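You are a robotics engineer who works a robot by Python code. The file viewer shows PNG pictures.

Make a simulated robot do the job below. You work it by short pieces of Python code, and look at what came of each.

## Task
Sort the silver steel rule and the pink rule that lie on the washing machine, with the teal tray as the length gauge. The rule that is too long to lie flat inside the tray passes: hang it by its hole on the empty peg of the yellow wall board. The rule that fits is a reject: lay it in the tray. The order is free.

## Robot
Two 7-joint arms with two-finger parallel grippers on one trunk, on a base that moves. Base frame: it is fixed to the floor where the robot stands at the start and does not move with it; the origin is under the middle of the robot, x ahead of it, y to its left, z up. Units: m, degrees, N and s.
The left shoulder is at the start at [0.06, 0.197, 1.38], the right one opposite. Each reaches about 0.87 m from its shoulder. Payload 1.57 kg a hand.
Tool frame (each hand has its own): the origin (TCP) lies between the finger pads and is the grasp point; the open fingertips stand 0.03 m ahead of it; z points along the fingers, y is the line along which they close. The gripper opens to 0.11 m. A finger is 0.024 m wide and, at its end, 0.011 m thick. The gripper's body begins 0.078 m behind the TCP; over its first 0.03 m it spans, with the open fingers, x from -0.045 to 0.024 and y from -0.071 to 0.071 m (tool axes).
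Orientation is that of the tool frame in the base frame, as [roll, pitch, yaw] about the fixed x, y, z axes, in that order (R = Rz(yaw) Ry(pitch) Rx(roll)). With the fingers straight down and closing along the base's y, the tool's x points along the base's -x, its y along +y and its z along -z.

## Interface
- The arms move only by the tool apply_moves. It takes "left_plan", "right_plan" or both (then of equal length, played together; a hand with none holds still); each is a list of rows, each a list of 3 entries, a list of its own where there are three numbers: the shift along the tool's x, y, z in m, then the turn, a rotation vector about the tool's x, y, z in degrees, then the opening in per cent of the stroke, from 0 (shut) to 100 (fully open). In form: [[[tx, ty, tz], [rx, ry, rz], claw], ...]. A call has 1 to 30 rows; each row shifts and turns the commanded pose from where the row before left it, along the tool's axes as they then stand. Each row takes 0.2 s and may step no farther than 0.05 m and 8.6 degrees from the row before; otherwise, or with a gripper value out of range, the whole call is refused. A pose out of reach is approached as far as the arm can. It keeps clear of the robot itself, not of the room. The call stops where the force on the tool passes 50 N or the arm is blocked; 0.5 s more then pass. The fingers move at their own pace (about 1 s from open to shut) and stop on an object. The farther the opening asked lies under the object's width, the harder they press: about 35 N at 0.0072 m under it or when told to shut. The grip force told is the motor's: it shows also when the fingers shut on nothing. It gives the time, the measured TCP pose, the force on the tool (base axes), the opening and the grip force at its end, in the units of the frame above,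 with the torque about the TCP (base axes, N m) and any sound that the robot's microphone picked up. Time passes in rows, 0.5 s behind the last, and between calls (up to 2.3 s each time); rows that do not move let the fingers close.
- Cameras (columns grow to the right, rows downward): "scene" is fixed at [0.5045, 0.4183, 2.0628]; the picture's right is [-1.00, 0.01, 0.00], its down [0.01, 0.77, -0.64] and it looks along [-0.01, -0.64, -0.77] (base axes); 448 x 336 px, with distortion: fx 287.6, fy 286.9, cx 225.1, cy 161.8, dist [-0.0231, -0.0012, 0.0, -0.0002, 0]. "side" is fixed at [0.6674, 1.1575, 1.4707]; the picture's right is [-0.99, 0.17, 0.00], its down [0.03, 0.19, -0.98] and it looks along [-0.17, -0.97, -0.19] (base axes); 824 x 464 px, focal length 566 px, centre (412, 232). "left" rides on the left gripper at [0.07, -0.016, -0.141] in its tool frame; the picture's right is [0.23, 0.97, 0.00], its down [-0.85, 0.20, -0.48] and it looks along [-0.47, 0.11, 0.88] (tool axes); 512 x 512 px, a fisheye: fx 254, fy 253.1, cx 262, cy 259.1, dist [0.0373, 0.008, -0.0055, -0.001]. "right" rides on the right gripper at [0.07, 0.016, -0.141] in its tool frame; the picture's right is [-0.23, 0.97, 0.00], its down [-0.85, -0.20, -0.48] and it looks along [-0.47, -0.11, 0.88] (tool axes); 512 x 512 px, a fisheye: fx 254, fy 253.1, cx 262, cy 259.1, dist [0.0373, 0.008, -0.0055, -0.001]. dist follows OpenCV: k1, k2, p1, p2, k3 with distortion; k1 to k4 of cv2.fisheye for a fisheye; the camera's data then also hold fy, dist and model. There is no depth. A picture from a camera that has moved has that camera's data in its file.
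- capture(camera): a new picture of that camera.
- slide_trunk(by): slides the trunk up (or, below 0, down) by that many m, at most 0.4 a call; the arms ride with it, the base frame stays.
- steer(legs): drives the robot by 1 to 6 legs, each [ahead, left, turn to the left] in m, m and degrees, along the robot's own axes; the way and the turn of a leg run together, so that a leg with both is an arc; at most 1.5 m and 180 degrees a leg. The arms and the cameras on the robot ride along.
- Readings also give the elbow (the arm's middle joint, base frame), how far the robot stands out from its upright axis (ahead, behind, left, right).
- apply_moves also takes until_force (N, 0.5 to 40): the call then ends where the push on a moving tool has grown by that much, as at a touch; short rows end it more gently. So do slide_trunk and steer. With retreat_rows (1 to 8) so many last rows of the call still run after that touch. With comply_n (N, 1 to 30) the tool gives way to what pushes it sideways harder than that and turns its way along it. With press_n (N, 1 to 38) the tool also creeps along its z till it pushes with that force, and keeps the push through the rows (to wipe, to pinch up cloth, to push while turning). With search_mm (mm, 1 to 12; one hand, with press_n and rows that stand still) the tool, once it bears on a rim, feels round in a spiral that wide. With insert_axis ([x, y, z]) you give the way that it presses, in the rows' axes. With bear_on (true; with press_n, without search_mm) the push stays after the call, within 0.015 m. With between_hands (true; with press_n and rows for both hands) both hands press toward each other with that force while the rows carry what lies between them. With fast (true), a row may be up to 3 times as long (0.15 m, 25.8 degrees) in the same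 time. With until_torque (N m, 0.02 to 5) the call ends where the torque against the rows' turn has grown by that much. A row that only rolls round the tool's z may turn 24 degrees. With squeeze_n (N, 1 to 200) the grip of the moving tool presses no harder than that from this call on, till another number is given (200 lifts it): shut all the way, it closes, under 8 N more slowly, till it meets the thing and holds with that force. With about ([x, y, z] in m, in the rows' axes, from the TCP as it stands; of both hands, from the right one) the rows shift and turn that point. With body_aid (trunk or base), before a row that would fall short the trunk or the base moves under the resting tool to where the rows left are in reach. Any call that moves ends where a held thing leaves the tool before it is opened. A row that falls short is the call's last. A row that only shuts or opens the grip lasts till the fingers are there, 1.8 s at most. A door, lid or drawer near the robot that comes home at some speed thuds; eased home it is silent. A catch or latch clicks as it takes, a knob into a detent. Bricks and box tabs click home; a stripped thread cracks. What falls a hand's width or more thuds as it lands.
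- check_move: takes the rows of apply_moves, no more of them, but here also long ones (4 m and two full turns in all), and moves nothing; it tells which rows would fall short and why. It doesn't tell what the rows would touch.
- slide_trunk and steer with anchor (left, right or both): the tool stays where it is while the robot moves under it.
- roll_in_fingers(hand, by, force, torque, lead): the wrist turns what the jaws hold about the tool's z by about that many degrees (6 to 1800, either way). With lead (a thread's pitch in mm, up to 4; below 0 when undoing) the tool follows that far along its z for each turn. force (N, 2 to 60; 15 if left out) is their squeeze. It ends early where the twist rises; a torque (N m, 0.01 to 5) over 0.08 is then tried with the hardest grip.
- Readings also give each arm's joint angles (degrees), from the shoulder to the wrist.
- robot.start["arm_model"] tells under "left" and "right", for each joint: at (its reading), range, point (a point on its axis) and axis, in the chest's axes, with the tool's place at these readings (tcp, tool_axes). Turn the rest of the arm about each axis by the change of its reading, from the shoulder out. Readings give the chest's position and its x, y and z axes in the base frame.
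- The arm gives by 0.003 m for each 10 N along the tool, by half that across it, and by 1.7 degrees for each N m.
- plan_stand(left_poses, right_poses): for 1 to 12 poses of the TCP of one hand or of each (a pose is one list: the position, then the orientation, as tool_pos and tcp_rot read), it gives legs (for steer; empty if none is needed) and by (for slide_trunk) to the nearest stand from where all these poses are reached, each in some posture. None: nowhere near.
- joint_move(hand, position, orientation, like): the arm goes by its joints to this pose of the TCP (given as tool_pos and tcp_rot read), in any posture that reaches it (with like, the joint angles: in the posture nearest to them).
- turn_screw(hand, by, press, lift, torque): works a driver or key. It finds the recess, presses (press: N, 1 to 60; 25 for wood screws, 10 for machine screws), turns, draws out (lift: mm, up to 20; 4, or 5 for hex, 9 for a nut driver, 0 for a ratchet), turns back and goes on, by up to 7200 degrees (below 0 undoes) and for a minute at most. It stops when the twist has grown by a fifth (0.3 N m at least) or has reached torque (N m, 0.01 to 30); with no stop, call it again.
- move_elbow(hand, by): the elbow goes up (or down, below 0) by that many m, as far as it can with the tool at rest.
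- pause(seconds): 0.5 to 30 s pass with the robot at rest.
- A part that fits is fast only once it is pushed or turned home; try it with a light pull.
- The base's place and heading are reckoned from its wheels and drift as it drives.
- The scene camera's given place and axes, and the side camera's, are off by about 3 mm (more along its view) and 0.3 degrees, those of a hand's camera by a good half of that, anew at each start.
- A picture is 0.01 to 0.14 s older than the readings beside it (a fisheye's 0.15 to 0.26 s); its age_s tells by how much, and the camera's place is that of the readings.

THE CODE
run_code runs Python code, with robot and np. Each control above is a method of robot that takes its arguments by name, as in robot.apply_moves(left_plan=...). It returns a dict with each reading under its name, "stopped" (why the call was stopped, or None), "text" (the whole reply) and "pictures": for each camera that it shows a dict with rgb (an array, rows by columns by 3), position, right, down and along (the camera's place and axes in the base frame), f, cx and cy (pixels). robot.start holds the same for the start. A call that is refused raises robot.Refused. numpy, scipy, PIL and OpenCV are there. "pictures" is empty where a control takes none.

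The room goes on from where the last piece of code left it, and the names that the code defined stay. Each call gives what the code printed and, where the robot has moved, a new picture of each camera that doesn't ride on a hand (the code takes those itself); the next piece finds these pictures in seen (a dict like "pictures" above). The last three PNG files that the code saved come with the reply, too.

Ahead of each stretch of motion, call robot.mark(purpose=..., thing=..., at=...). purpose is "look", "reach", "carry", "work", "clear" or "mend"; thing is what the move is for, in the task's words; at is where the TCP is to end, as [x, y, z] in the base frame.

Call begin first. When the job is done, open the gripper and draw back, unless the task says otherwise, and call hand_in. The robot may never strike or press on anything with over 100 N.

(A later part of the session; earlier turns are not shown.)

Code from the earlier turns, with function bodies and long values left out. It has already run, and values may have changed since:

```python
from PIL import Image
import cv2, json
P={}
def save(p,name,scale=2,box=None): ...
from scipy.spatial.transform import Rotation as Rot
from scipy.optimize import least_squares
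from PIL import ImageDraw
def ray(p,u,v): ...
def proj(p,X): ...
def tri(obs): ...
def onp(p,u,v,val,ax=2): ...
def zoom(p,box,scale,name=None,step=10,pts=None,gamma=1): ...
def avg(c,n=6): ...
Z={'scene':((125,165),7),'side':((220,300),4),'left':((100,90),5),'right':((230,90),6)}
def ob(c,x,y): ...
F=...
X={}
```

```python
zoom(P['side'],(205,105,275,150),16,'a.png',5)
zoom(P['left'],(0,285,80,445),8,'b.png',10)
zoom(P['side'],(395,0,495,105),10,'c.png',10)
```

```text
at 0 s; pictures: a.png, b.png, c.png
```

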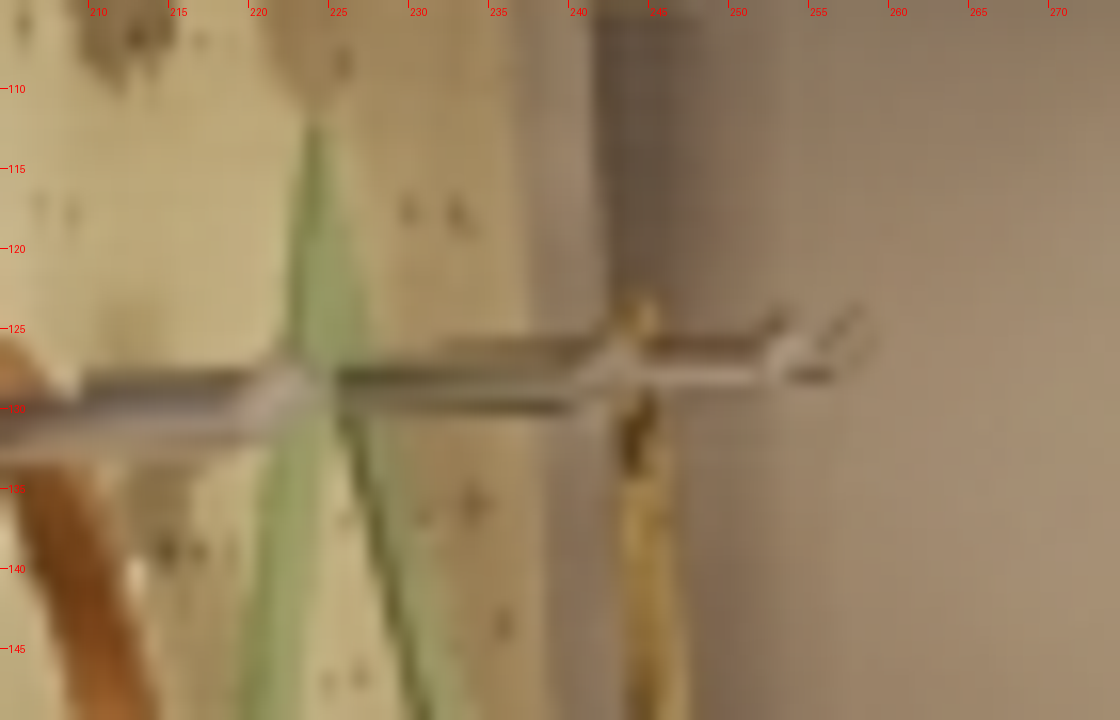

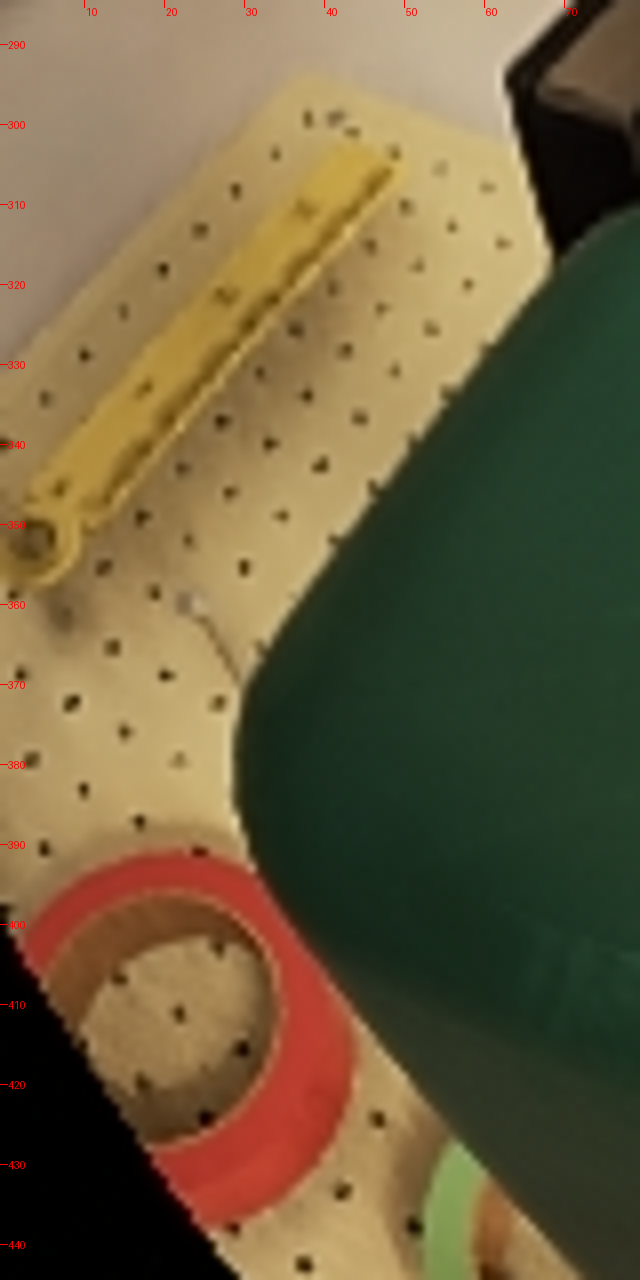

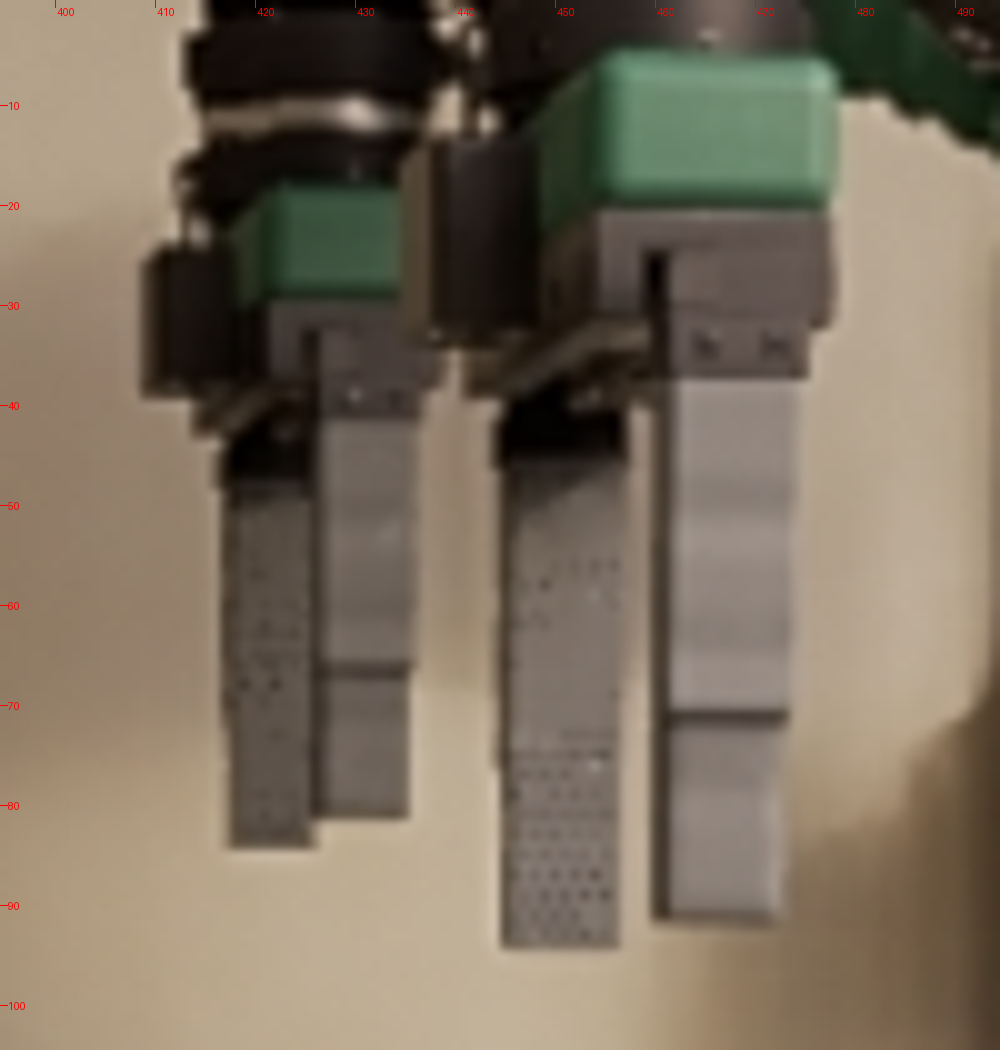

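```python
OBS={k:[(c,)+ob(c,*xy)[1:] for c,xy in v.items()] for k,v in F.items() if k not in('t_frontleft',)}
OBS['peg_tip']=[('scene',132.3,86.6),('side',254.0,124.8),('left',22.3,360.2)]
OBS['ypeg_tip']=[('scene',137.9,70.4),('side',258.3,124.6)]
OBS['hoop_tip']=[('scene',93.3,193.4),('side',223.2,127.8)]
OBS['white_tip']=[('scene',128.4,30.6),('side',255.6,70.0)]
OBS['yhole']=[('scene',128.2,71.2),('side',244.2,128.5),('left',3.8,352)]
def adj(p,d):
    q=dict(p);R=Rot.from_rotvec(d[3:]).as_matrix()
    q['position']=p['position']+d[:3]
    for k in('right','down','along'):q[k]=R@p[k]
    return q
cams=['scene','side','left','right']
keys=list(OBS)
X0=np.array([tri([(P[c],u,v) for c,u,v in OBS[k]])[0] for k in keys])
flat=[i for i,k in enumerate(keys) if k.startswith('sp')or k.startswith('steel') or k.startswith('pink')]
def TT(r,h): return np.array(r[h+'_tool_pos']),Rot.from_euler('xyz',r[h+'_tcp_rot'],degrees=True).as_matrix()
pl,Rl=TT(robot.start,'left');pr,Rr=TT(robot.start,'right')
known=[('side',pl+Rl@[0,-.055,.03],395+56.0-.5,94.8-.5),('side',pr+Rr@[0,-.055,.03],395+27.1-.5,84.9-.5)]
def res(x):
    Q={c:adj(P[c],x[6*i:6*i+6]) for i,c in enumerate(cams)};Xs=x[25:].reshape(-1,3);r=[]
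    for i,k in enumerate(keys):
        for c,u,v in OBS[k]: r+=list((proj(Q[c],Xs[i])-[u,v])/0.35)
    for i,c in enumerate(cams):
        s=1 if i<2 else .6
        r+=list(x[6*i:6*i+3]/(.003*s))+list(x[6*i+3:6*i+6]/np.radians(.25*s))
    for i in flat: r.append((Xs[i,2]-x[24]-(0 if keys[i].startswith('sp') else .0015))/.001)
    for c,Xk,u,v in known: r+=list((proj(Q[c],Xk)-[u,v])/0.7)
    return np.array(r)
s=least_squares(res,np.r_[np.zeros(24),.857,X0.ravel()],loss='soft_l1',x_scale=.001)
D={c:s.x[6*i:6*i+6] for i,c in enumerate(cams)};Q={c:adj(P[c],D[c]) for c in cams}
for c in cams: print(c,(D[c][:3]*1000).round(1),np.degrees(D[c][3:]).round(2))
print('top z',s.x[24],np.std(res(s.x)))
for k,x in zip(keys,s.x[25:].reshape(-1,3)):
    X[k]=x;print(k,x.round(4),[list(map(float,(proj(Q[c],x)-[u,v]).round(1))) for c,u,v in OBS[k]])
for c,Xk,u,v in known: print(proj(Q[c],Xk)-[u,v],proj(P[c],Xk)-[u,v])
print('peg base',onp(Q['scene'],112.3,87.3,X['peg_tip'][2]-.006))
zoom(P['side'],(280,380,340,415),16,'a.png',5)
zoom(P['side'],(395,380,520,425),10,'b.png',5)
zoom(P['scene'],(105,62,145,100),24,'c.png',5)
```

```text
scene [-0.   3.4  0.2] [ 0.31  0.09 -0.09]
side [-1.3 -3.2 -2.2] [ 0.18 -0.21 -0.05]
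left [-0.5  2.   1.6] [ 0.09  0.02 -0.14]
right [-0.2 -1.3 -0.1] [-0.15 -0.02  0.22]
top z 0.8494935713531507 0.664932680620229
steel_hole [ 0.7278 -0.0236  0.8516] [[-0.2, -0.1], [0.2, 0.3], [-0.1, 0.2]]
steel_e1 [ 0.4142 -0.0301  0.8509] [[0.3, -0.3], [-0.2, 0.0], [0.2, -0.0], [0.0, 0.0]]
steel_e2 [0.4154 0.0044 0.8506] [[0.0, 0.2], [-0.1, -0.2], [-0.0, 0.1], [-0.0, -0.2]]
pink_hole [0.4796 0.0648 0.8518] [[0.1, -0.4], [-0.1, 0.4], [-0.1, -0.1], [0.2, -0.1]]
pink_e1 [0.2653 0.0546 0.8518] [[-0.3, 0.4], [-0.3, 0.1], [0.1, -0.5], [-0.2, -0.3]]
pink_e2 [0.2664 0.0905 0.8507] [[-0.2, -0.1], [-0.0, -0.1], [0.3, 0.2], [-0.2, -0.5]]
w_frontleft [0.3067 0.1903 0.8471] [[-0.3, 0.0], [0.1, -0.0], [-0.0, -0.1], [-0.0, 0.1]]
w_frontright [ 0.2872 -0.4073  0.8467] [[-0.1, 0.1], [0.1, -0.0], [0.0, -0.3], [-0.0, 0.7]]
w_backright [ 0.8378 -0.4259  0.8477] [[-0.0, -0.0], [0.0, 0.0], [0.0, 0.0]]
w_backleft [0.8547 0.1714 0.8493] [[0.2, 0.2], [-0.3, 0.2]]
t_frontright [ 0.3066 -0.4306  0.8874] [[0.1, -0.2], [-0.1, 0.1], [-0.0, -0.2], [0.1, 0.1]]
t_backright [ 0.5043 -0.4617  0.8863] [[0.2, -0.4], [-0.1, 0.0], [0.2, 0.6], [-0.1, -0.4]]
t_backleft [ 0.5443 -0.1847  0.8886] [[0.1, 0.5], [0.2, 0.1], [-1.3, 0.1], [0.1, 0.2]]
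sp1 [ 0.3864 -0.0274  0.8493] [[0.1, -0.1], [0.0, -0.0], [0.0, 0.0], [0.1, 0.2]]
sp2 [0.6568 0.1149 0.8491] [[0.0, 0.0], [0.0, -0.1], [0.1, 0.0], [0.0, 0.1]]
sp3 [ 0.4858 -0.1495  0.8493] [[0.0, 0.3], [-0.2, -0.2], [0.1, -0.1], [-0.1, -0.1]]
sp4 [ 0.6102 -0.1869  0.8494] [[-0.1, 0.1], [0.0, -0.0], [-0.0, -0.0]]
sp5 [ 0.7261 -0.1926  0.8492] [[0.1, 0.1], [-0.0, -0.1], [0.0, 0.1]]
peg_tip [ 0.8163 -0.4264  1.4521] [[-0.0, -1.3], [0.0, -0.1], [0.5, -0.2]]
ypeg_tip [ 0.8133 -0.5195  1.4513] [[-0.0, -0.0], [0.0, 0.0]]
hoop_tip [0.8302 0.0227 1.4513] [[-0.0, -0.0], [0.0, 0.0]]
white_tip [ 0.8126 -0.5256  1.6   ] [[-0.2, -0.0], [0.1, 0.0]]
yhole [ 0.8537 -0.5303  1.4401] [[0.2, 0.3], [-0.0, 0.1], [-0.3, 0.3]]
[ 0.61750753 -0.11446724] [1.37278767 3.40979966]
[-0.16103952 -0.05218966] [0.66126733 3.13885386]
peg base [ 0.8878792  -0.42465002  1.44605796]
at 0 s; pictures: a.png, b.png, c.png
```

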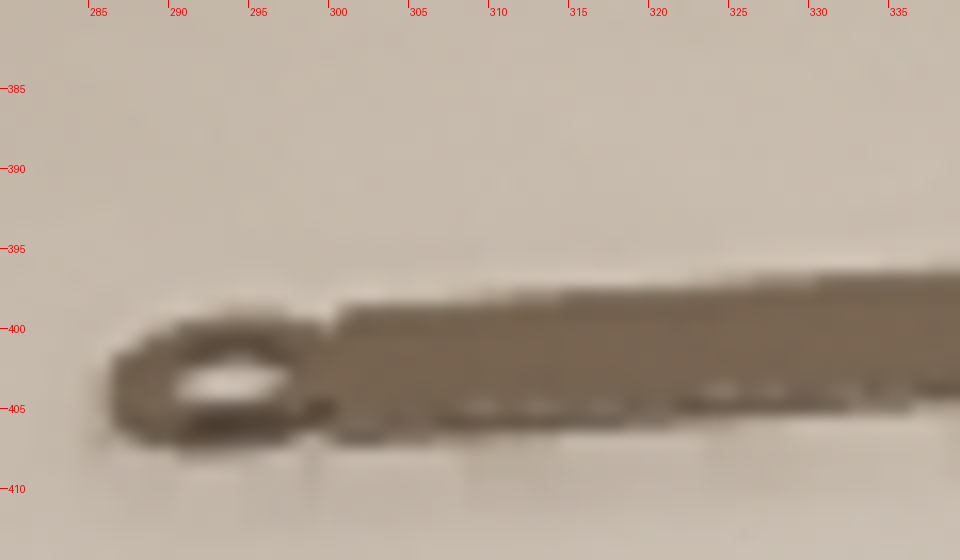

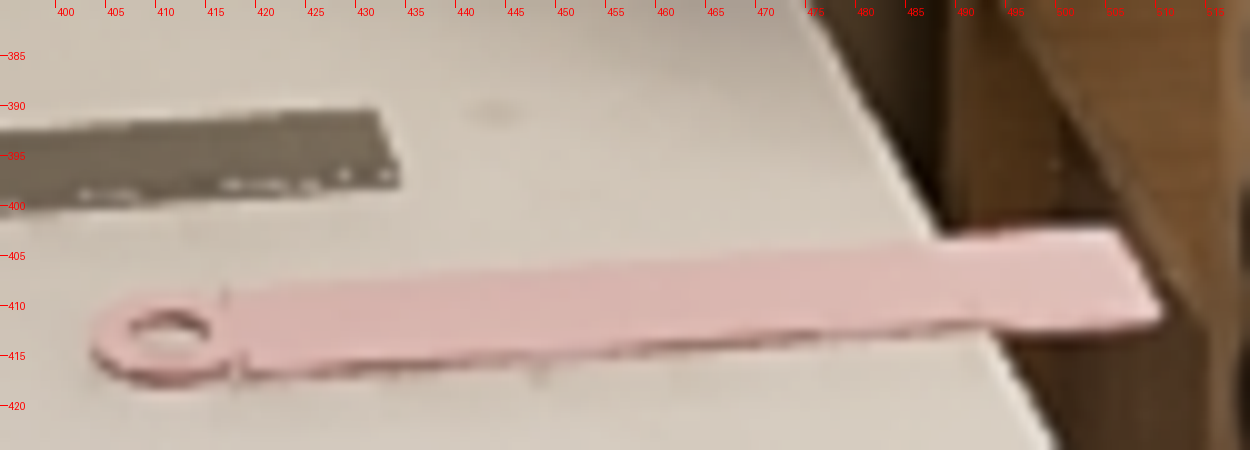

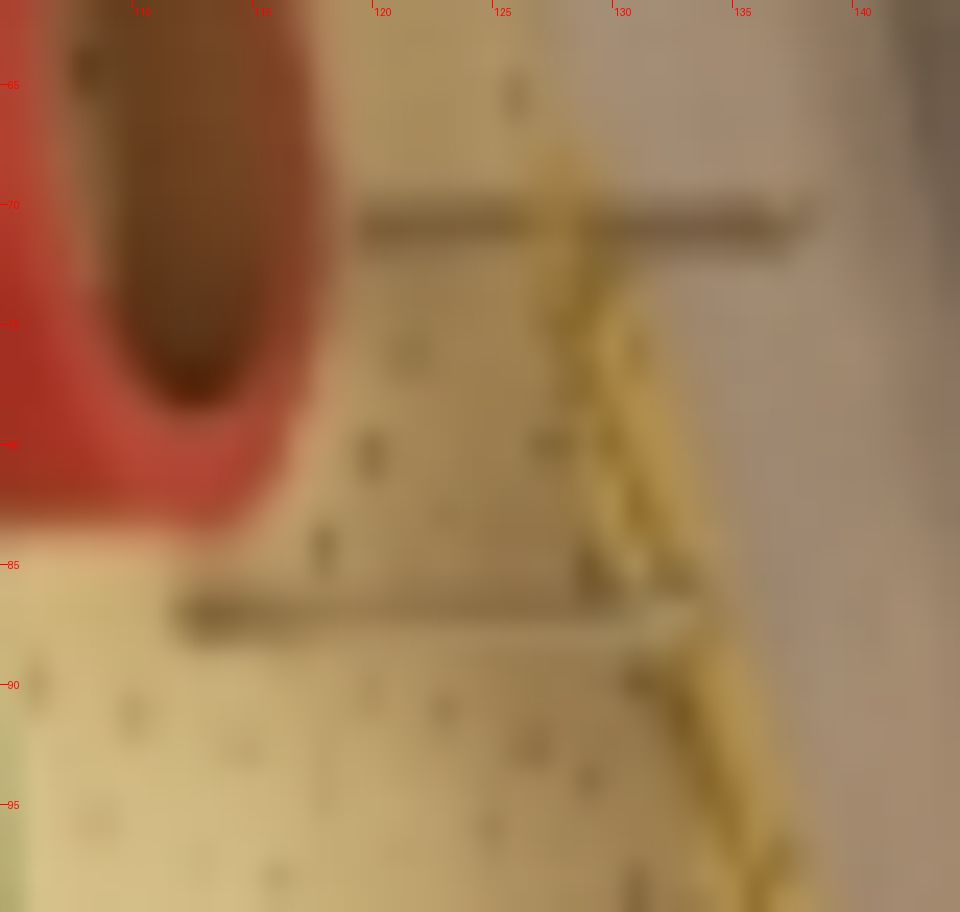

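```python
# longest 34 mm wide strip in the tray
a,b,w=.274,.194,.034
th=np.radians(np.linspace(0.1,89,900));print('max fit',np.max(np.minimum((a-w*np.sin(th))/np.cos(th),(b-w*np.cos(th))/np.sin(th))))
print('shelf foot',onp(Q['scene'],288,241,0),onp(Q['left'],195,76,0),onp(Q['right'],235,96,0))
print('room corner',onp(Q['right'],215,233,0))
def Rdown(yaw): return Rot.from_euler('xyz',[180,0,180+yaw],degrees=True).as_matrix()
def Rfwd(yaw,up=90): return Rot.from_euler('z',yaw,degrees=True).as_matrix()@Rot.from_euler('y',-up,degrees=True).as_matrix()@Rdown(0)
def eul(R): return list(map(float,Rot.from_matrix(R).as_euler('xyz',degrees=True)))
def pose6(p,R): return list(map(float,p))+eul(R)
def rows_from(p0,R0,poses,claws):
    rows=[]
    for (p,R),c in zip(poses,claws):
        t=R0.T@(np.array(p)-p0);rv=Rot.from_matrix(R0.T@R).as_rotvec(degrees=True)
        rows.append([list(map(float,t)),list(map(float,rv)),float(c)]);p0=np.array(p);R0=R
    return rows
print(Rfwd(-1.9).round(2))
r=robot.plan_stand(left_poses=[pose6([.35,.07,.88],Rdown(-2)),pose6([.41,-.27,.885],Rdown(-98.6)),pose6([.41,-.27,.96],Rdown(-98.6))],
  right_poses=[pose6([.58,-.018,.88],Rdown(-2)),pose6([.83,-.425,1.29],Rfwd(-1.9,89)),pose6([.7,-.425,1.29],Rfwd(-1.9,89))])
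print(r['text'])
r=robot.check_move(left_plan=rows_from(pl,Rl,[([.35,.07,.88],Rdown(-2)),([.41,-.27,.885],Rdown(-98.6))],[50,50]));print(r['text'])
r=robot.check_move(right_plan=rows_from(pr,Rr,[([.58,-.018,.88],Rdown(-2)),([.83,-.425,1.29],Rfwd(-1.9))],[50,50]));print(r['text'])
```

```text
max fit 0.304369828509794
shelf foot [ 0.01081071 -0.4742601   0.        ] [ 0.02649763 -0.47164387  0.        ] [ 0.02237708 -0.47351721  0.        ]
room corner [ 0.91963348 -0.86263606  0.        ]
[[-0.    0.03  1.  ]
 [ 0.    1.   -0.03]
 [-1.    0.   -0.  ]]
legs: [[0.0, -0.075, 0.0]]
by: -0.2
left hand would fall short: row 2 (row 2: the arm would meet the robot's body; short by 0.057 m and 16.0 degrees; no clear posture reaches the last pose from here; it does with the base 0.0 m ahead and -0.1 to the left and the trunk moved by -0.3; it does with the tool turned by [-30.0, 4.0, 0.0] degrees about the base axes; with body_aid the robot looks for a place from which the rows are in reach)
every row is in reach
at 0 s; pictures: scene, side
```

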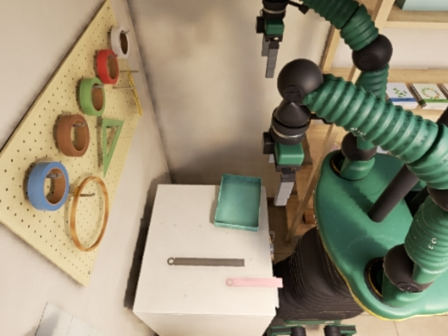

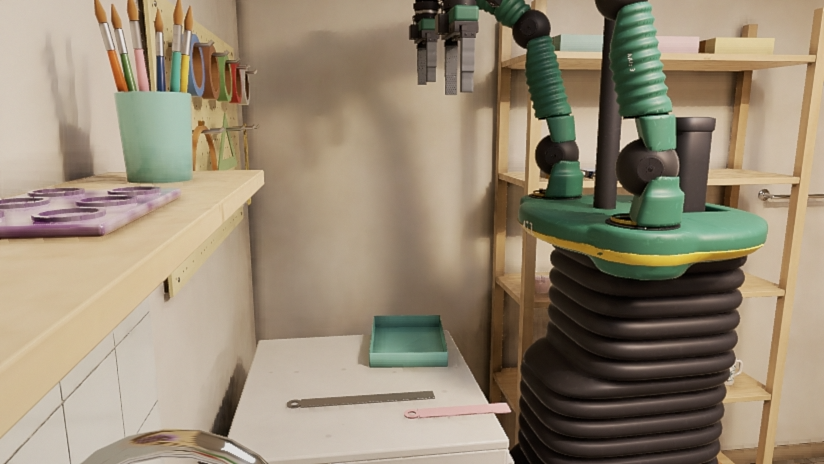

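```python
for dz in (.15,.2,.25,.3):
  for tgt,yaw in (([.41,-.27],-98.6),([.40,-.28],-98.6),([.425,-.305],-98.6)):
    r=robot.check_move(left_plan=rows_from(pl,Rl,[([.35,.07,.88+dz],Rdown(-2)),([.37,.0,.96+dz],Rdown(-20)),(tgt+[.96+dz],Rdown(yaw)),(tgt+[.885+dz],Rdown(yaw))],[50]*4));print(dz,tgt,r['text'][:260])
  r=robot.check_move(right_plan=rows_from(pr,Rr,[([.38,.07,.98+dz],Rdown(-2)),([.38,.07,.88+dz],Rdown(-2)),([.38,.0,.96+dz],Rdown(-20)),([.425,-.305,.96+dz],Rdown(-98.6)),([.425,-.305,.885+dz],Rdown(-98.6)),([.425,-.305,.98+dz],Rdown(-98.6)),([.58,-.018,.98+dz],Rdown(-2)),([.58,-.018,.88+dz],Rdown(-2)),([.7,-.425,1.29+dz],Rfwd(-1.9)),([.83,-.425,1.29+dz],Rfwd(-1.9))],[50]*10));print(dz,'R',r['text'][:300])
```

```text
0.15 [0.41, -0.27] left hand would fall short: row 3, 4 (row 3: the arm would meet the robot's body; short by 0.009 m and 3.0 degrees; no clear posture reaches the last pose from here; it does with the base 0.0 m ahead and -0.1 to the left and the trunk moved by -0.15; it does w
0.15 [0.4, -0.28] left hand would fall short: row 3, 4 (row 3: the arm would meet the robot's body; short by 0.018 m and 5.0 degrees; no clear posture reaches the last pose from here; it does with the base 0.0 m ahead and -0.1 to the left and the trunk moved by -0.15; it does w
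0.15 [0.425, -0.305] left hand would fall short: row 3, 4 (row 3: the arm would meet the robot's body; short by 0.041 m and 11.0 degrees; no clear posture reaches the last pose from here; it does with the base 0.0 m ahead and -0.2 to the left; it does with the tool turned by [-30.
0.15 R right hand would fall short: row 1, 2, 3, 4 (row 1: the arm would meet the other arm; short by 0.204 m and 1.0 degrees; another posture of the arm reaches the last pose; with body_aid the robot looks for a place from which the rows are in reach)
0.2 [0.41, -0.27] left hand would fall short: row 4 (row 4: the arm would meet the robot's body; short by 0.012 m and 0.0 degrees; no clear posture reaches the last pose from here; it does with the base 0.0 m ahead and -0.1 to the left and the trunk moved by -0.3; it does with 
0.2 [0.4, -0.28] left hand would fall short: row 3, 4 (row 3: the arm would meet the robot's body; short by 0.01 m and 3.0 degrees; no clear posture reaches the last pose from here; it does with the base 0.0 m ahead and -0.1 to the left and the trunk moved by -0.3; it does wit
0.2 [0.425, -0.305] left hand would fall short: row 3, 4 (row 3: the arm would meet the robot's body; short by 0.041 m and 11.0 degrees; no clear posture reaches the last pose from here; it does with the base 0.0 m ahead and -0.2 to the left; it does with the tool turned by [-30.
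0.2 R right hand would fall short: row 1, 2, 3, 4 (row 1: the arm would meet the other arm; short by 0.2 m and 1.0 degrees; another posture of the arm reaches the last pose; with body_aid the robot looks for a place from which the rows are in reach)
0.25 [0.41, -0.27] left hand would fall short: row 3 (row 3: the arm would meet the robot's body; short by 0.009 m and 3.0 degrees; no clear posture reaches the last pose from here; it does with the base 0.0 m ahead and -0.1 to the left; it does with the tool turned by [-15.0, 2
0.25 [0.4, -0.28] left hand would fall short: row 3, 4 (row 3: the arm would meet the robot's body; short by 0.019 m and 5.0 degrees; no clear posture reaches the last pose from here; it does with the base 0.0 m ahead and -0.1 to the left; it does with the tool turned by [-15.0
0.25 [0.425, -0.305] left hand would fall short: row 3, 4 (row 3: the arm would meet the robot's body; short by 0.041 m and 11.0 degrees; no clear posture reaches the last pose from here; it does with the base 0.0 m ahead and -0.2 to the left; it does with the tool turned by [-30.
0.25 R right hand would fall short: row 1, 2, 3, 4 (row 1: the arm would meet the other arm; short by 0.189 m and 1.0 degrees; another posture of the arm reaches the last pose; with body_aid the robot looks for a place from which the rows are in reach)
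0.3 [0.41, -0.27] left hand would fall short: row 3, 4 (row 3: the arm would meet the robot's body; short by 0.009 m and 3.0 degrees; no clear posture reaches the last pose from here; it does with the base 0.0 m ahead and -0.1 to the left; it does with the tool turned by [-15.0
0.3 [0.4, -0.28] left hand would fall short: row 3, 4 (row 3: the arm would meet the robot's body; short by 0.019 m and 5.0 degrees; no clear posture reaches the last pose from here; it does with the base 0.0 m ahead and -0.1 to the left; it does with the tool turned by [-15.0
0.3 [0.425, -0.305] left hand would fall short: row 3, 4 (row 3: the arm would meet the robot's body; short by 0.052 m and 13.0 degrees; no clear posture reaches the last pose from here; it does with the base 0.0 m ahead and -0.2 to the left; it does with the tool turned by [-30.
0.3 R right hand would fall short: row 1, 2, 3, 4 (row 1: the arm would meet the other arm; short by 0.178 m and 1.0 degrees; another posture of the arm reaches the last pose; with body_aid the robot looks for a place from which the rows are in reach)
at 0 s; pictures: scene, side
```

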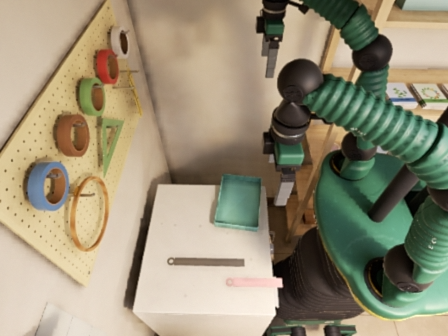

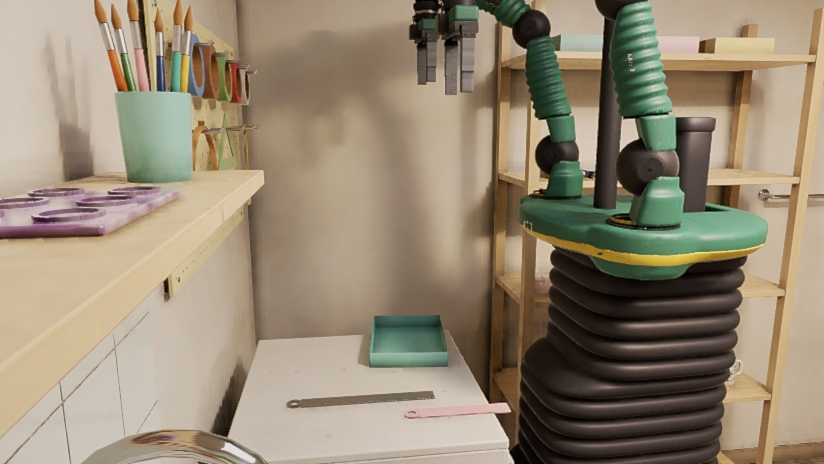

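```python
for dz in (.2,.23):
  for tgt,yaw in (([.4325,-.261],-98.6),([.445,-.263],-98.6),([.433,-.255],-98.6),([.432,-.268],-98.6)):
    r=robot.check_move(left_plan=rows_from(pl,Rl,[([.335,.07,.88+dz],Rdown(-2)),([.37,.0,.95+dz],Rdown(-20)),(tgt+[.95+dz],Rdown(yaw)),(tgt+[.883+dz],Rdown(yaw))],[50]*4));print(dz,tgt,r['text'][:160])
  r=robot.check_move(right_plan=rows_from(pr,Rr,[([.58,-.3,1.0+dz],Rdown(-2)),([.58,-.018,.98+dz],Rdown(-2)),([.58,-.018,.88+dz],Rdown(-2)),([.7,-.425,1.29+dz],Rfwd(-1.9)),([.83,-.425,1.29+dz],Rfwd(-1.9))],[50]*10));print(dz,'R',r['text'][:300])
```

```text
0.2 [0.4325, -0.261] every row is in reach
0.2 [0.445, -0.263] left hand would fall short: row 3, 4 (row 3: the arm would meet the robot's body; short by 0.009 m and 3.0 degrees; no clear posture reaches the last pose from 
0.2 [0.433, -0.255] every row is in reach
0.2 [0.432, -0.268] left hand would fall short: row 3, 4 (row 3: the arm would meet the robot's body; short by 0.009 m and 3.0 degrees; no clear posture reaches the last pose from 
0.2 R every row is in reach
0.23 [0.4325, -0.261] every row is in reach
0.23 [0.445, -0.263] left hand would fall short: row 3, 4 (row 3: the arm would meet the robot's body; short by 0.009 m and 3.0 degrees; no clear posture reaches the last pose from 
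0.23 [0.433, -0.255] every row is in reach
0.23 [0.432, -0.268] left hand would fall short: row 3, 4 (row 3: the arm would meet the robot's body; short by 0.009 m and 3.0 degrees; no clear posture reaches the last pose from 
0.23 R every row is in reach
at 0 s; pictures: scene, side
```

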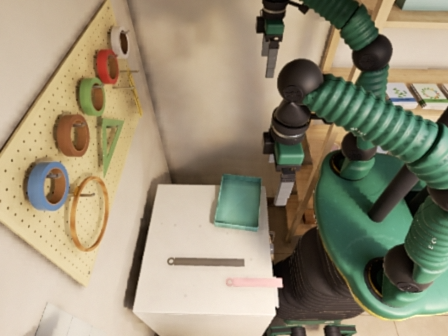

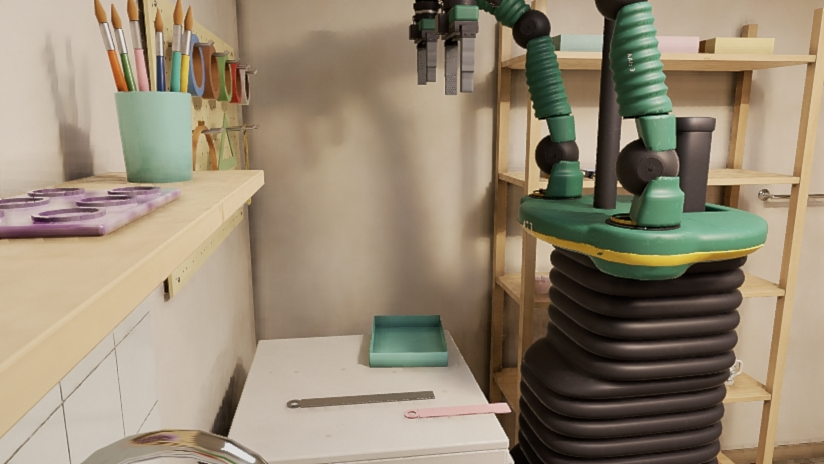

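```python
from scipy.spatial.transform import Slerp
from scipy.interpolate import PchipInterpolator
S=robot.start
def cur(h): return TT(S,h)
def show(r,hs=('left','right')):
    global S;S=r
    print('t',r['t'],'stopped',r['stopped'],'chest',r['chest position'])
    for h in hs: print(h,r[h+'_tool_pos'],r[h+'_tcp_rot'],'F',r[h+'_contact_force'],'M',r[h+'_moment'],'gap',r[h+'_finger_gap'],'g',r[h+'_gripper_force'],'q',r[h+'_joint angles'],'el',r[h+'_elbow'])
    for k in r:
        if k not in robot.start: print(k,r[k])
def path(h,wps,n,c0,c1=None,start=None,ramp=.3):
    p0,R0=start or cur(h)
    ps=np.array([p0]+[w[0] for w in wps],float);Rs=Rot.from_matrix([R0]+[w[1] for w in wps])
    d=np.maximum(np.linalg.norm(np.diff(ps,axis=0),axis=1),np.degrees((Rs[:-1].inv()*Rs[1:]).magnitude())*.05/8.6)
    u=np.r_[0,np.cumsum(d)];u/=u[-1]
    f=PchipInterpolator(u,ps);sl=Slerp(u,Rs)
    t=(np.arange(n)+.5)/n;v=np.minimum(1,np.minimum(t,1-t)/ramp) if ramp else np.ones(n);s=np.clip(np.cumsum(v)/v.sum(),0,1)
    poses=[(f(x),sl(x).as_matrix()) for x in s]
    c1=c0 if c1 is None else c1
    rows=rows_from(p0,R0,poses,c0+(c1-c0)*np.minimum(1,(np.arange(n)+1)/(.7*n)))
    ms=max(np.linalg.norm(r[0]) for r in rows);mr=max(np.linalg.norm(r[1]) for r in rows)
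    assert ms<=.05 and mr<=8.6,(ms,mr)
    return rows
def cam(c,n=2): return adj(avg(c,n),D[c] if c in('scene','side') else np.zeros(6))
gp=np.array([.332,.0701,.880])
robot.mark(purpose='reach',thing='pink rule',at=list(gp))
show(robot.slide_trunk(by=-.2))
show(robot.apply_moves(left_plan=path('left',[(gp+[0,0,.02],Rdown(-2.1))],14,100,52)),['left'])
L=cam('left');L1=L
zoom(L,(0,0,512,512),2,'a.png',50,pts=[X['pink_e1'],X['pink_e2'],X['pink_hole'],X['steel_e1'],X['steel_e2'],X['w_frontleft']])
```

```text
t 3.1 stopped None chest [0.0019, -0.0006, 1.1795]
left [0.3793, 0.0355, 1.3483] [179.9, -0.1, 180.0] F [0.1, -0.3, -0.4] M [-0.04, 0.0, -0.03] gap 0.1099 g 0.1 q [-24.3, 5.1, 2.8, 71.8, -0.3, 103.2, 27.0] el [0.1158, 0.1687, 1.4858]
right [0.3629, -0.3724, 1.3899] [179.9, -0.1, -179.9] F [0.2, -1.1, 0.4] M [0.01, 0.0, -0.03] gap 0.1102 g 0.2 q [30.5, 7.4, 0.4, 60.1, 0.0, 112.5, -30.0] el [0.1256, -0.2336, 1.4836]
t 6.9 stopped None chest [0.0023, -0.0007, 1.1794]
left [0.3317, 0.0709, 0.899] [-179.9, 0.1, 178.2] F [0.1, 0.2, 0.4] M [0.01, 0.05, -0.05] gap 0.0568 g 0.1 q [-23.3, 29.4, 1.6, 135.8, -2.8, 14.6, 25.5] el [0.2282, 0.1219, 1.4327]
left joints allow a turn about the tool's z of [260.0, -20.0]
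at 7 s; pictures: scene, side, a.png
```

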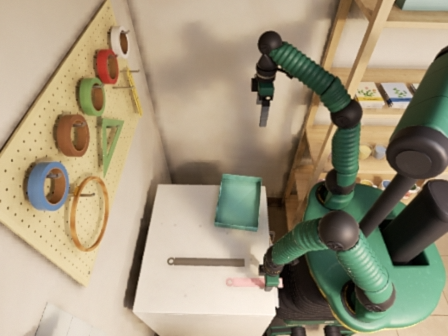

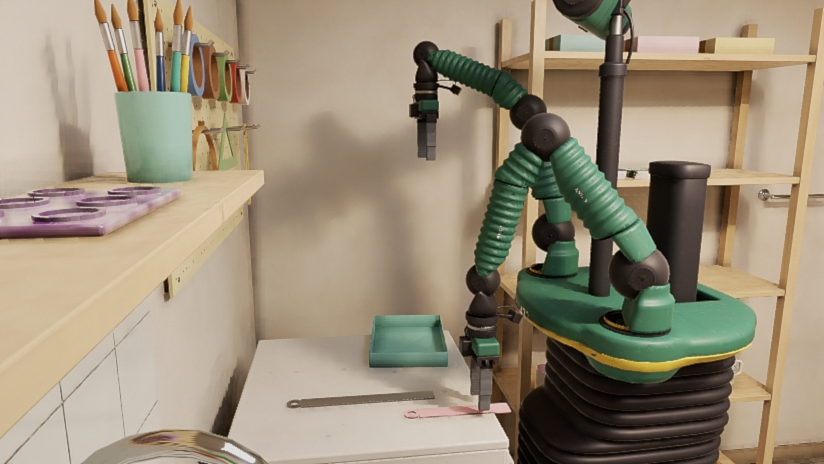

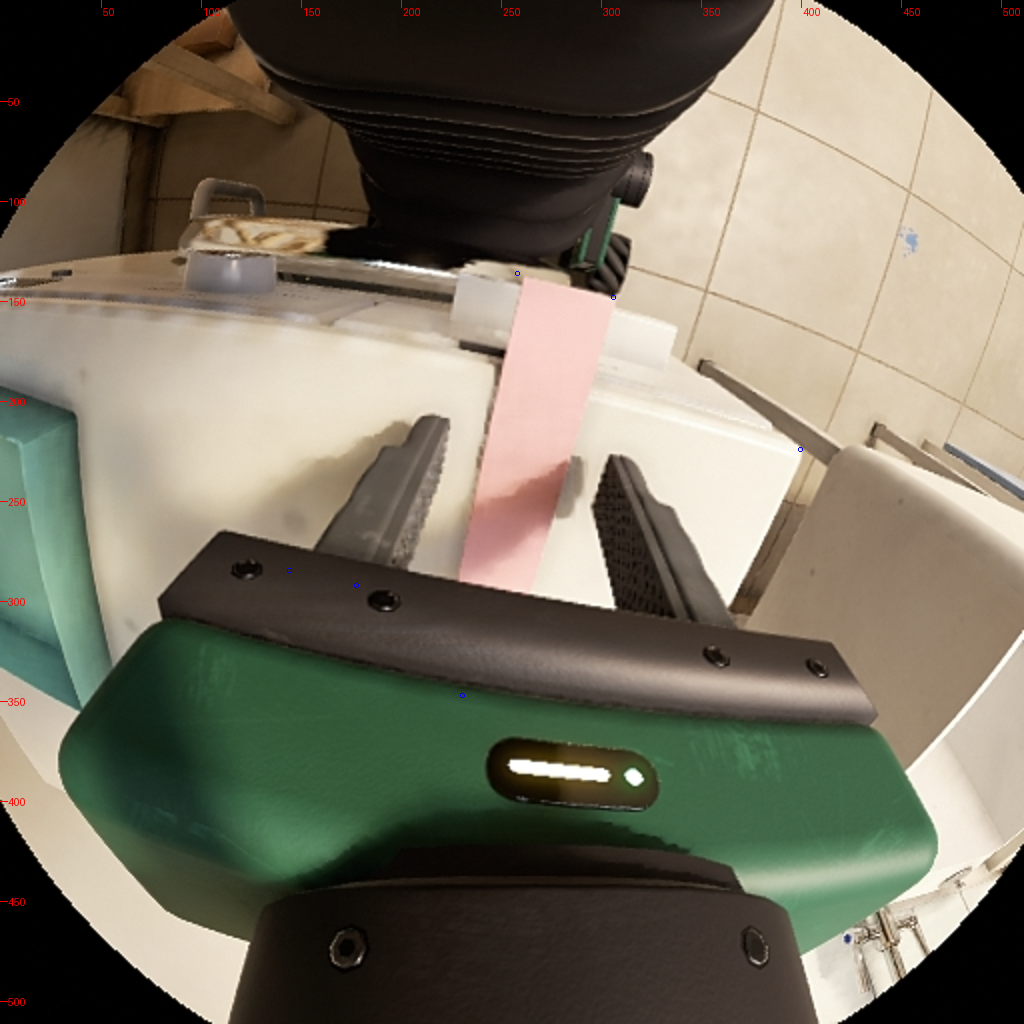

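```python
for uv in [(523,277),(614,295),(460,580),(532,592)]: print(onp(L,uv[0]/2-.5,uv[1]/2-.5,.8525).round(4))
r=robot.apply_moves(left_plan=path('left',[([.332,.0707,.884],Rdown(-2.1)),([.332,.0707,.876],Rdown(-2.1))],12,52,ramp=0),until_force=3)
show(r,['left'])
```

```text
[0.266  0.0569 0.8525]
[0.2653 0.0903 0.8525]
[0.3997 0.0538 0.8525]
[0.3998 0.0876 0.8525]
t 9.9 stopped stopped in row 12 (left hand): the force on the tool changed by as much as was asked; the commanded pose now lies on the row's line, as far along as the tool got chest [0.0022, -0.0008, 1.1794]
left [0.3325, 0.0709, 0.879] [179.9, 0.1, 177.7] F [0.5, -0.1, 0.7] M [0.02, 0.03, -0.02] gap 0.0568 g 0.0 q [-23.7, 33.4, 1.2, 134.9, -3.1, 11.5, 25.4] el [0.2444, 0.1171, 1.4221]
left joints allow a turn about the tool's z of [260.0, -30.0]
stopped in row 12 (left hand) the force on the tool changed by as much as was asked; the commanded pose now lies on the row's line, as far along as the tool got
at 10 s; pictures: scene, side
```

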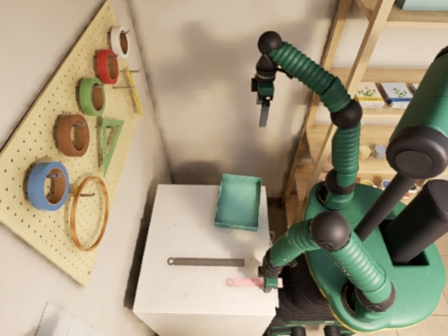

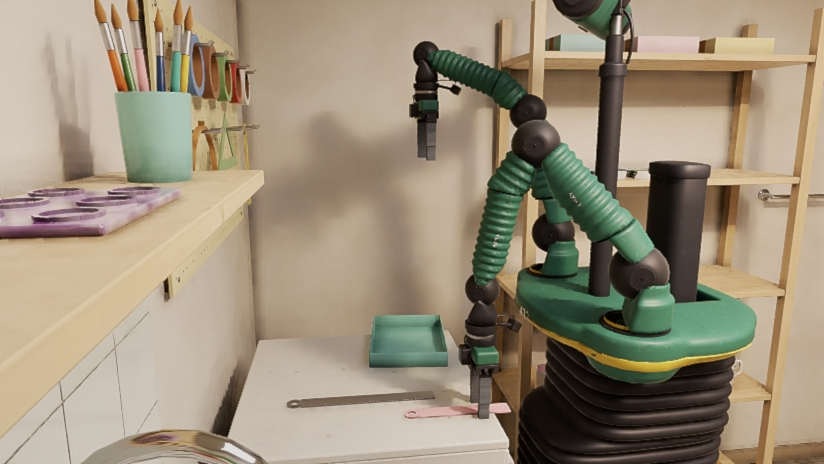

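```python
r=robot.apply_moves(left_plan=[[[0,0,.0003],[0,0,0],0]]+[[[0,0,0],[0,0,0],0]]*3,squeeze_n=14)
show(r,['left'])
L=cam('left');L2=L
zoom(L,(190,130,340,310),6,'a.png',10)
Sd=cam('side');zoom(Sd,(395,380,520,425),10,'b.png',5)
```

```text
t 12.2 stopped None chest [0.0022, -0.0008, 1.1794]
left [0.3329, 0.0711, 0.8797] [179.8, -0.2, 177.5] F [-0.5, -0.4, 1.5] M [0.0, -0.05, -0.01] gap 0.0332 g 12.9 q [-23.8, 33.5, 1.0, 134.7, -3.2, 12.0, 25.5] el [0.2427, 0.1146, 1.42]
left_mean force [-0.29, -0.46, 0.84]
right_mean force [-0.17, 0.17, -0.11]
left joints allow a turn about the tool's z of [260.0, -30.0]
at 12 s; pictures: scene, side, a.png, b.png
```

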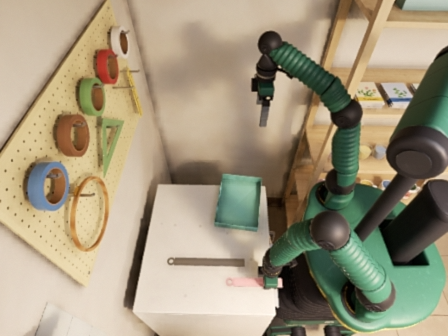

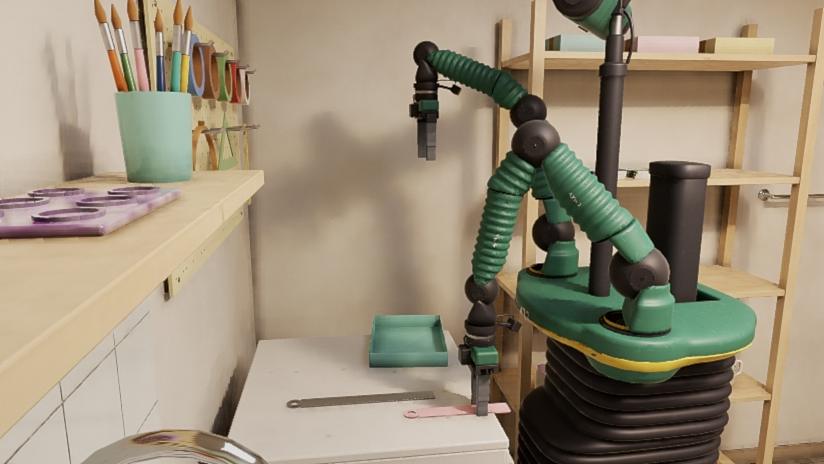

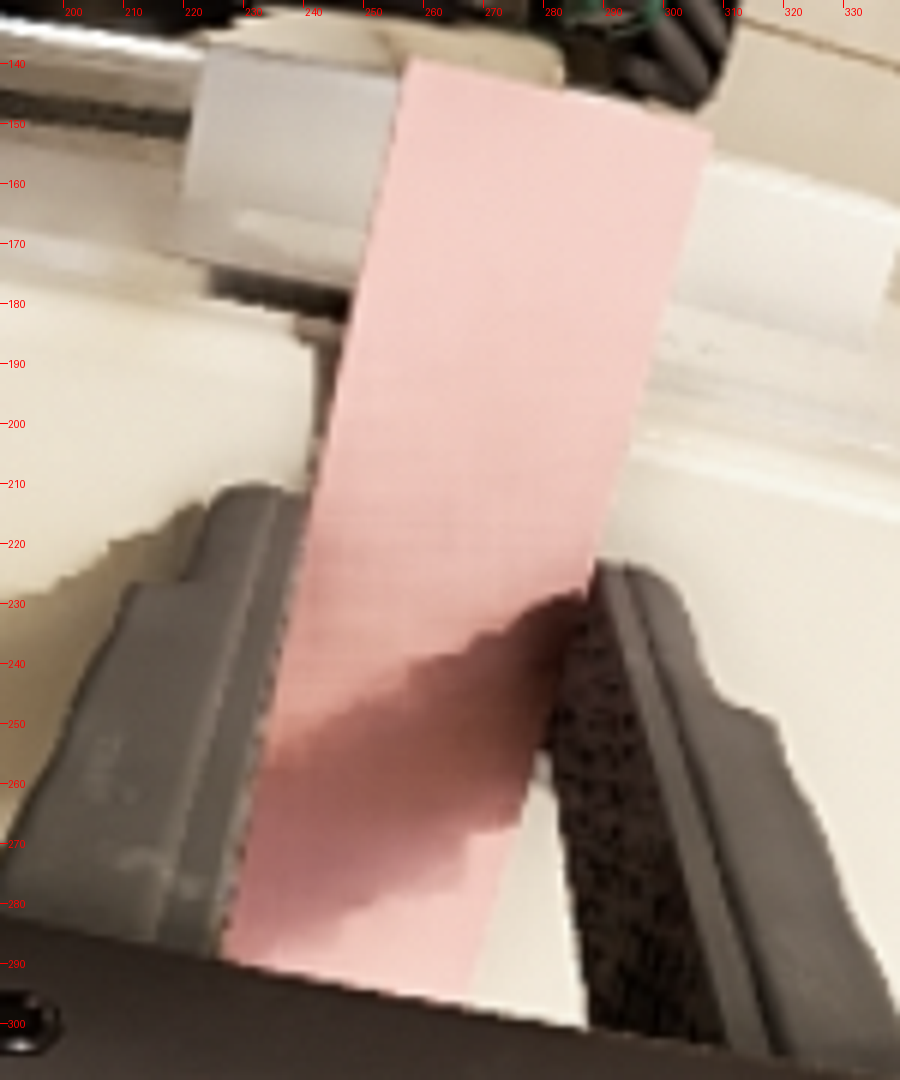

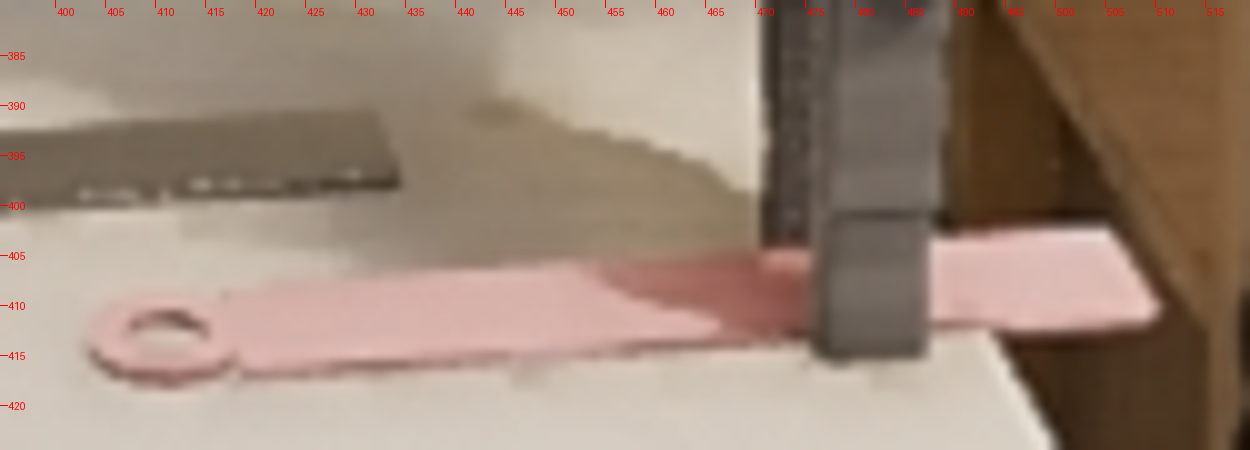

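```python
robot.mark(purpose='carry',thing='pink rule',at=[.428,-.257,.883])
show(robot.apply_moves(left_plan=path('left',[([.340,.064,.915],Rdown(-3))],5,0)),['left'])
L=cam('left');L3=L
zoom(L,(190,130,340,310),6,'a.png',10)
Sd=cam('side');zoom(Sd,(390,365,520,425),10,'b.png',5)
```

```text
t 13.4 stopped None chest [0.0022, -0.0007, 1.1794]
left [0.3394, 0.0642, 0.9147] [-179.7, 0.2, 177.1] F [-0.6, -0.2, -0.6] M [0.03, 0.03, -0.04] gap 0.0332 g 13.7 q [-23.4, 27.1, 2.1, 134.1, -2.6, 18.5, 25.0] el [0.2199, 0.1239, 1.4413]
left joints allow a turn about the tool's z of [260.0, -20.0]
at 13 s; pictures: scene, side, a.png, b.png
```

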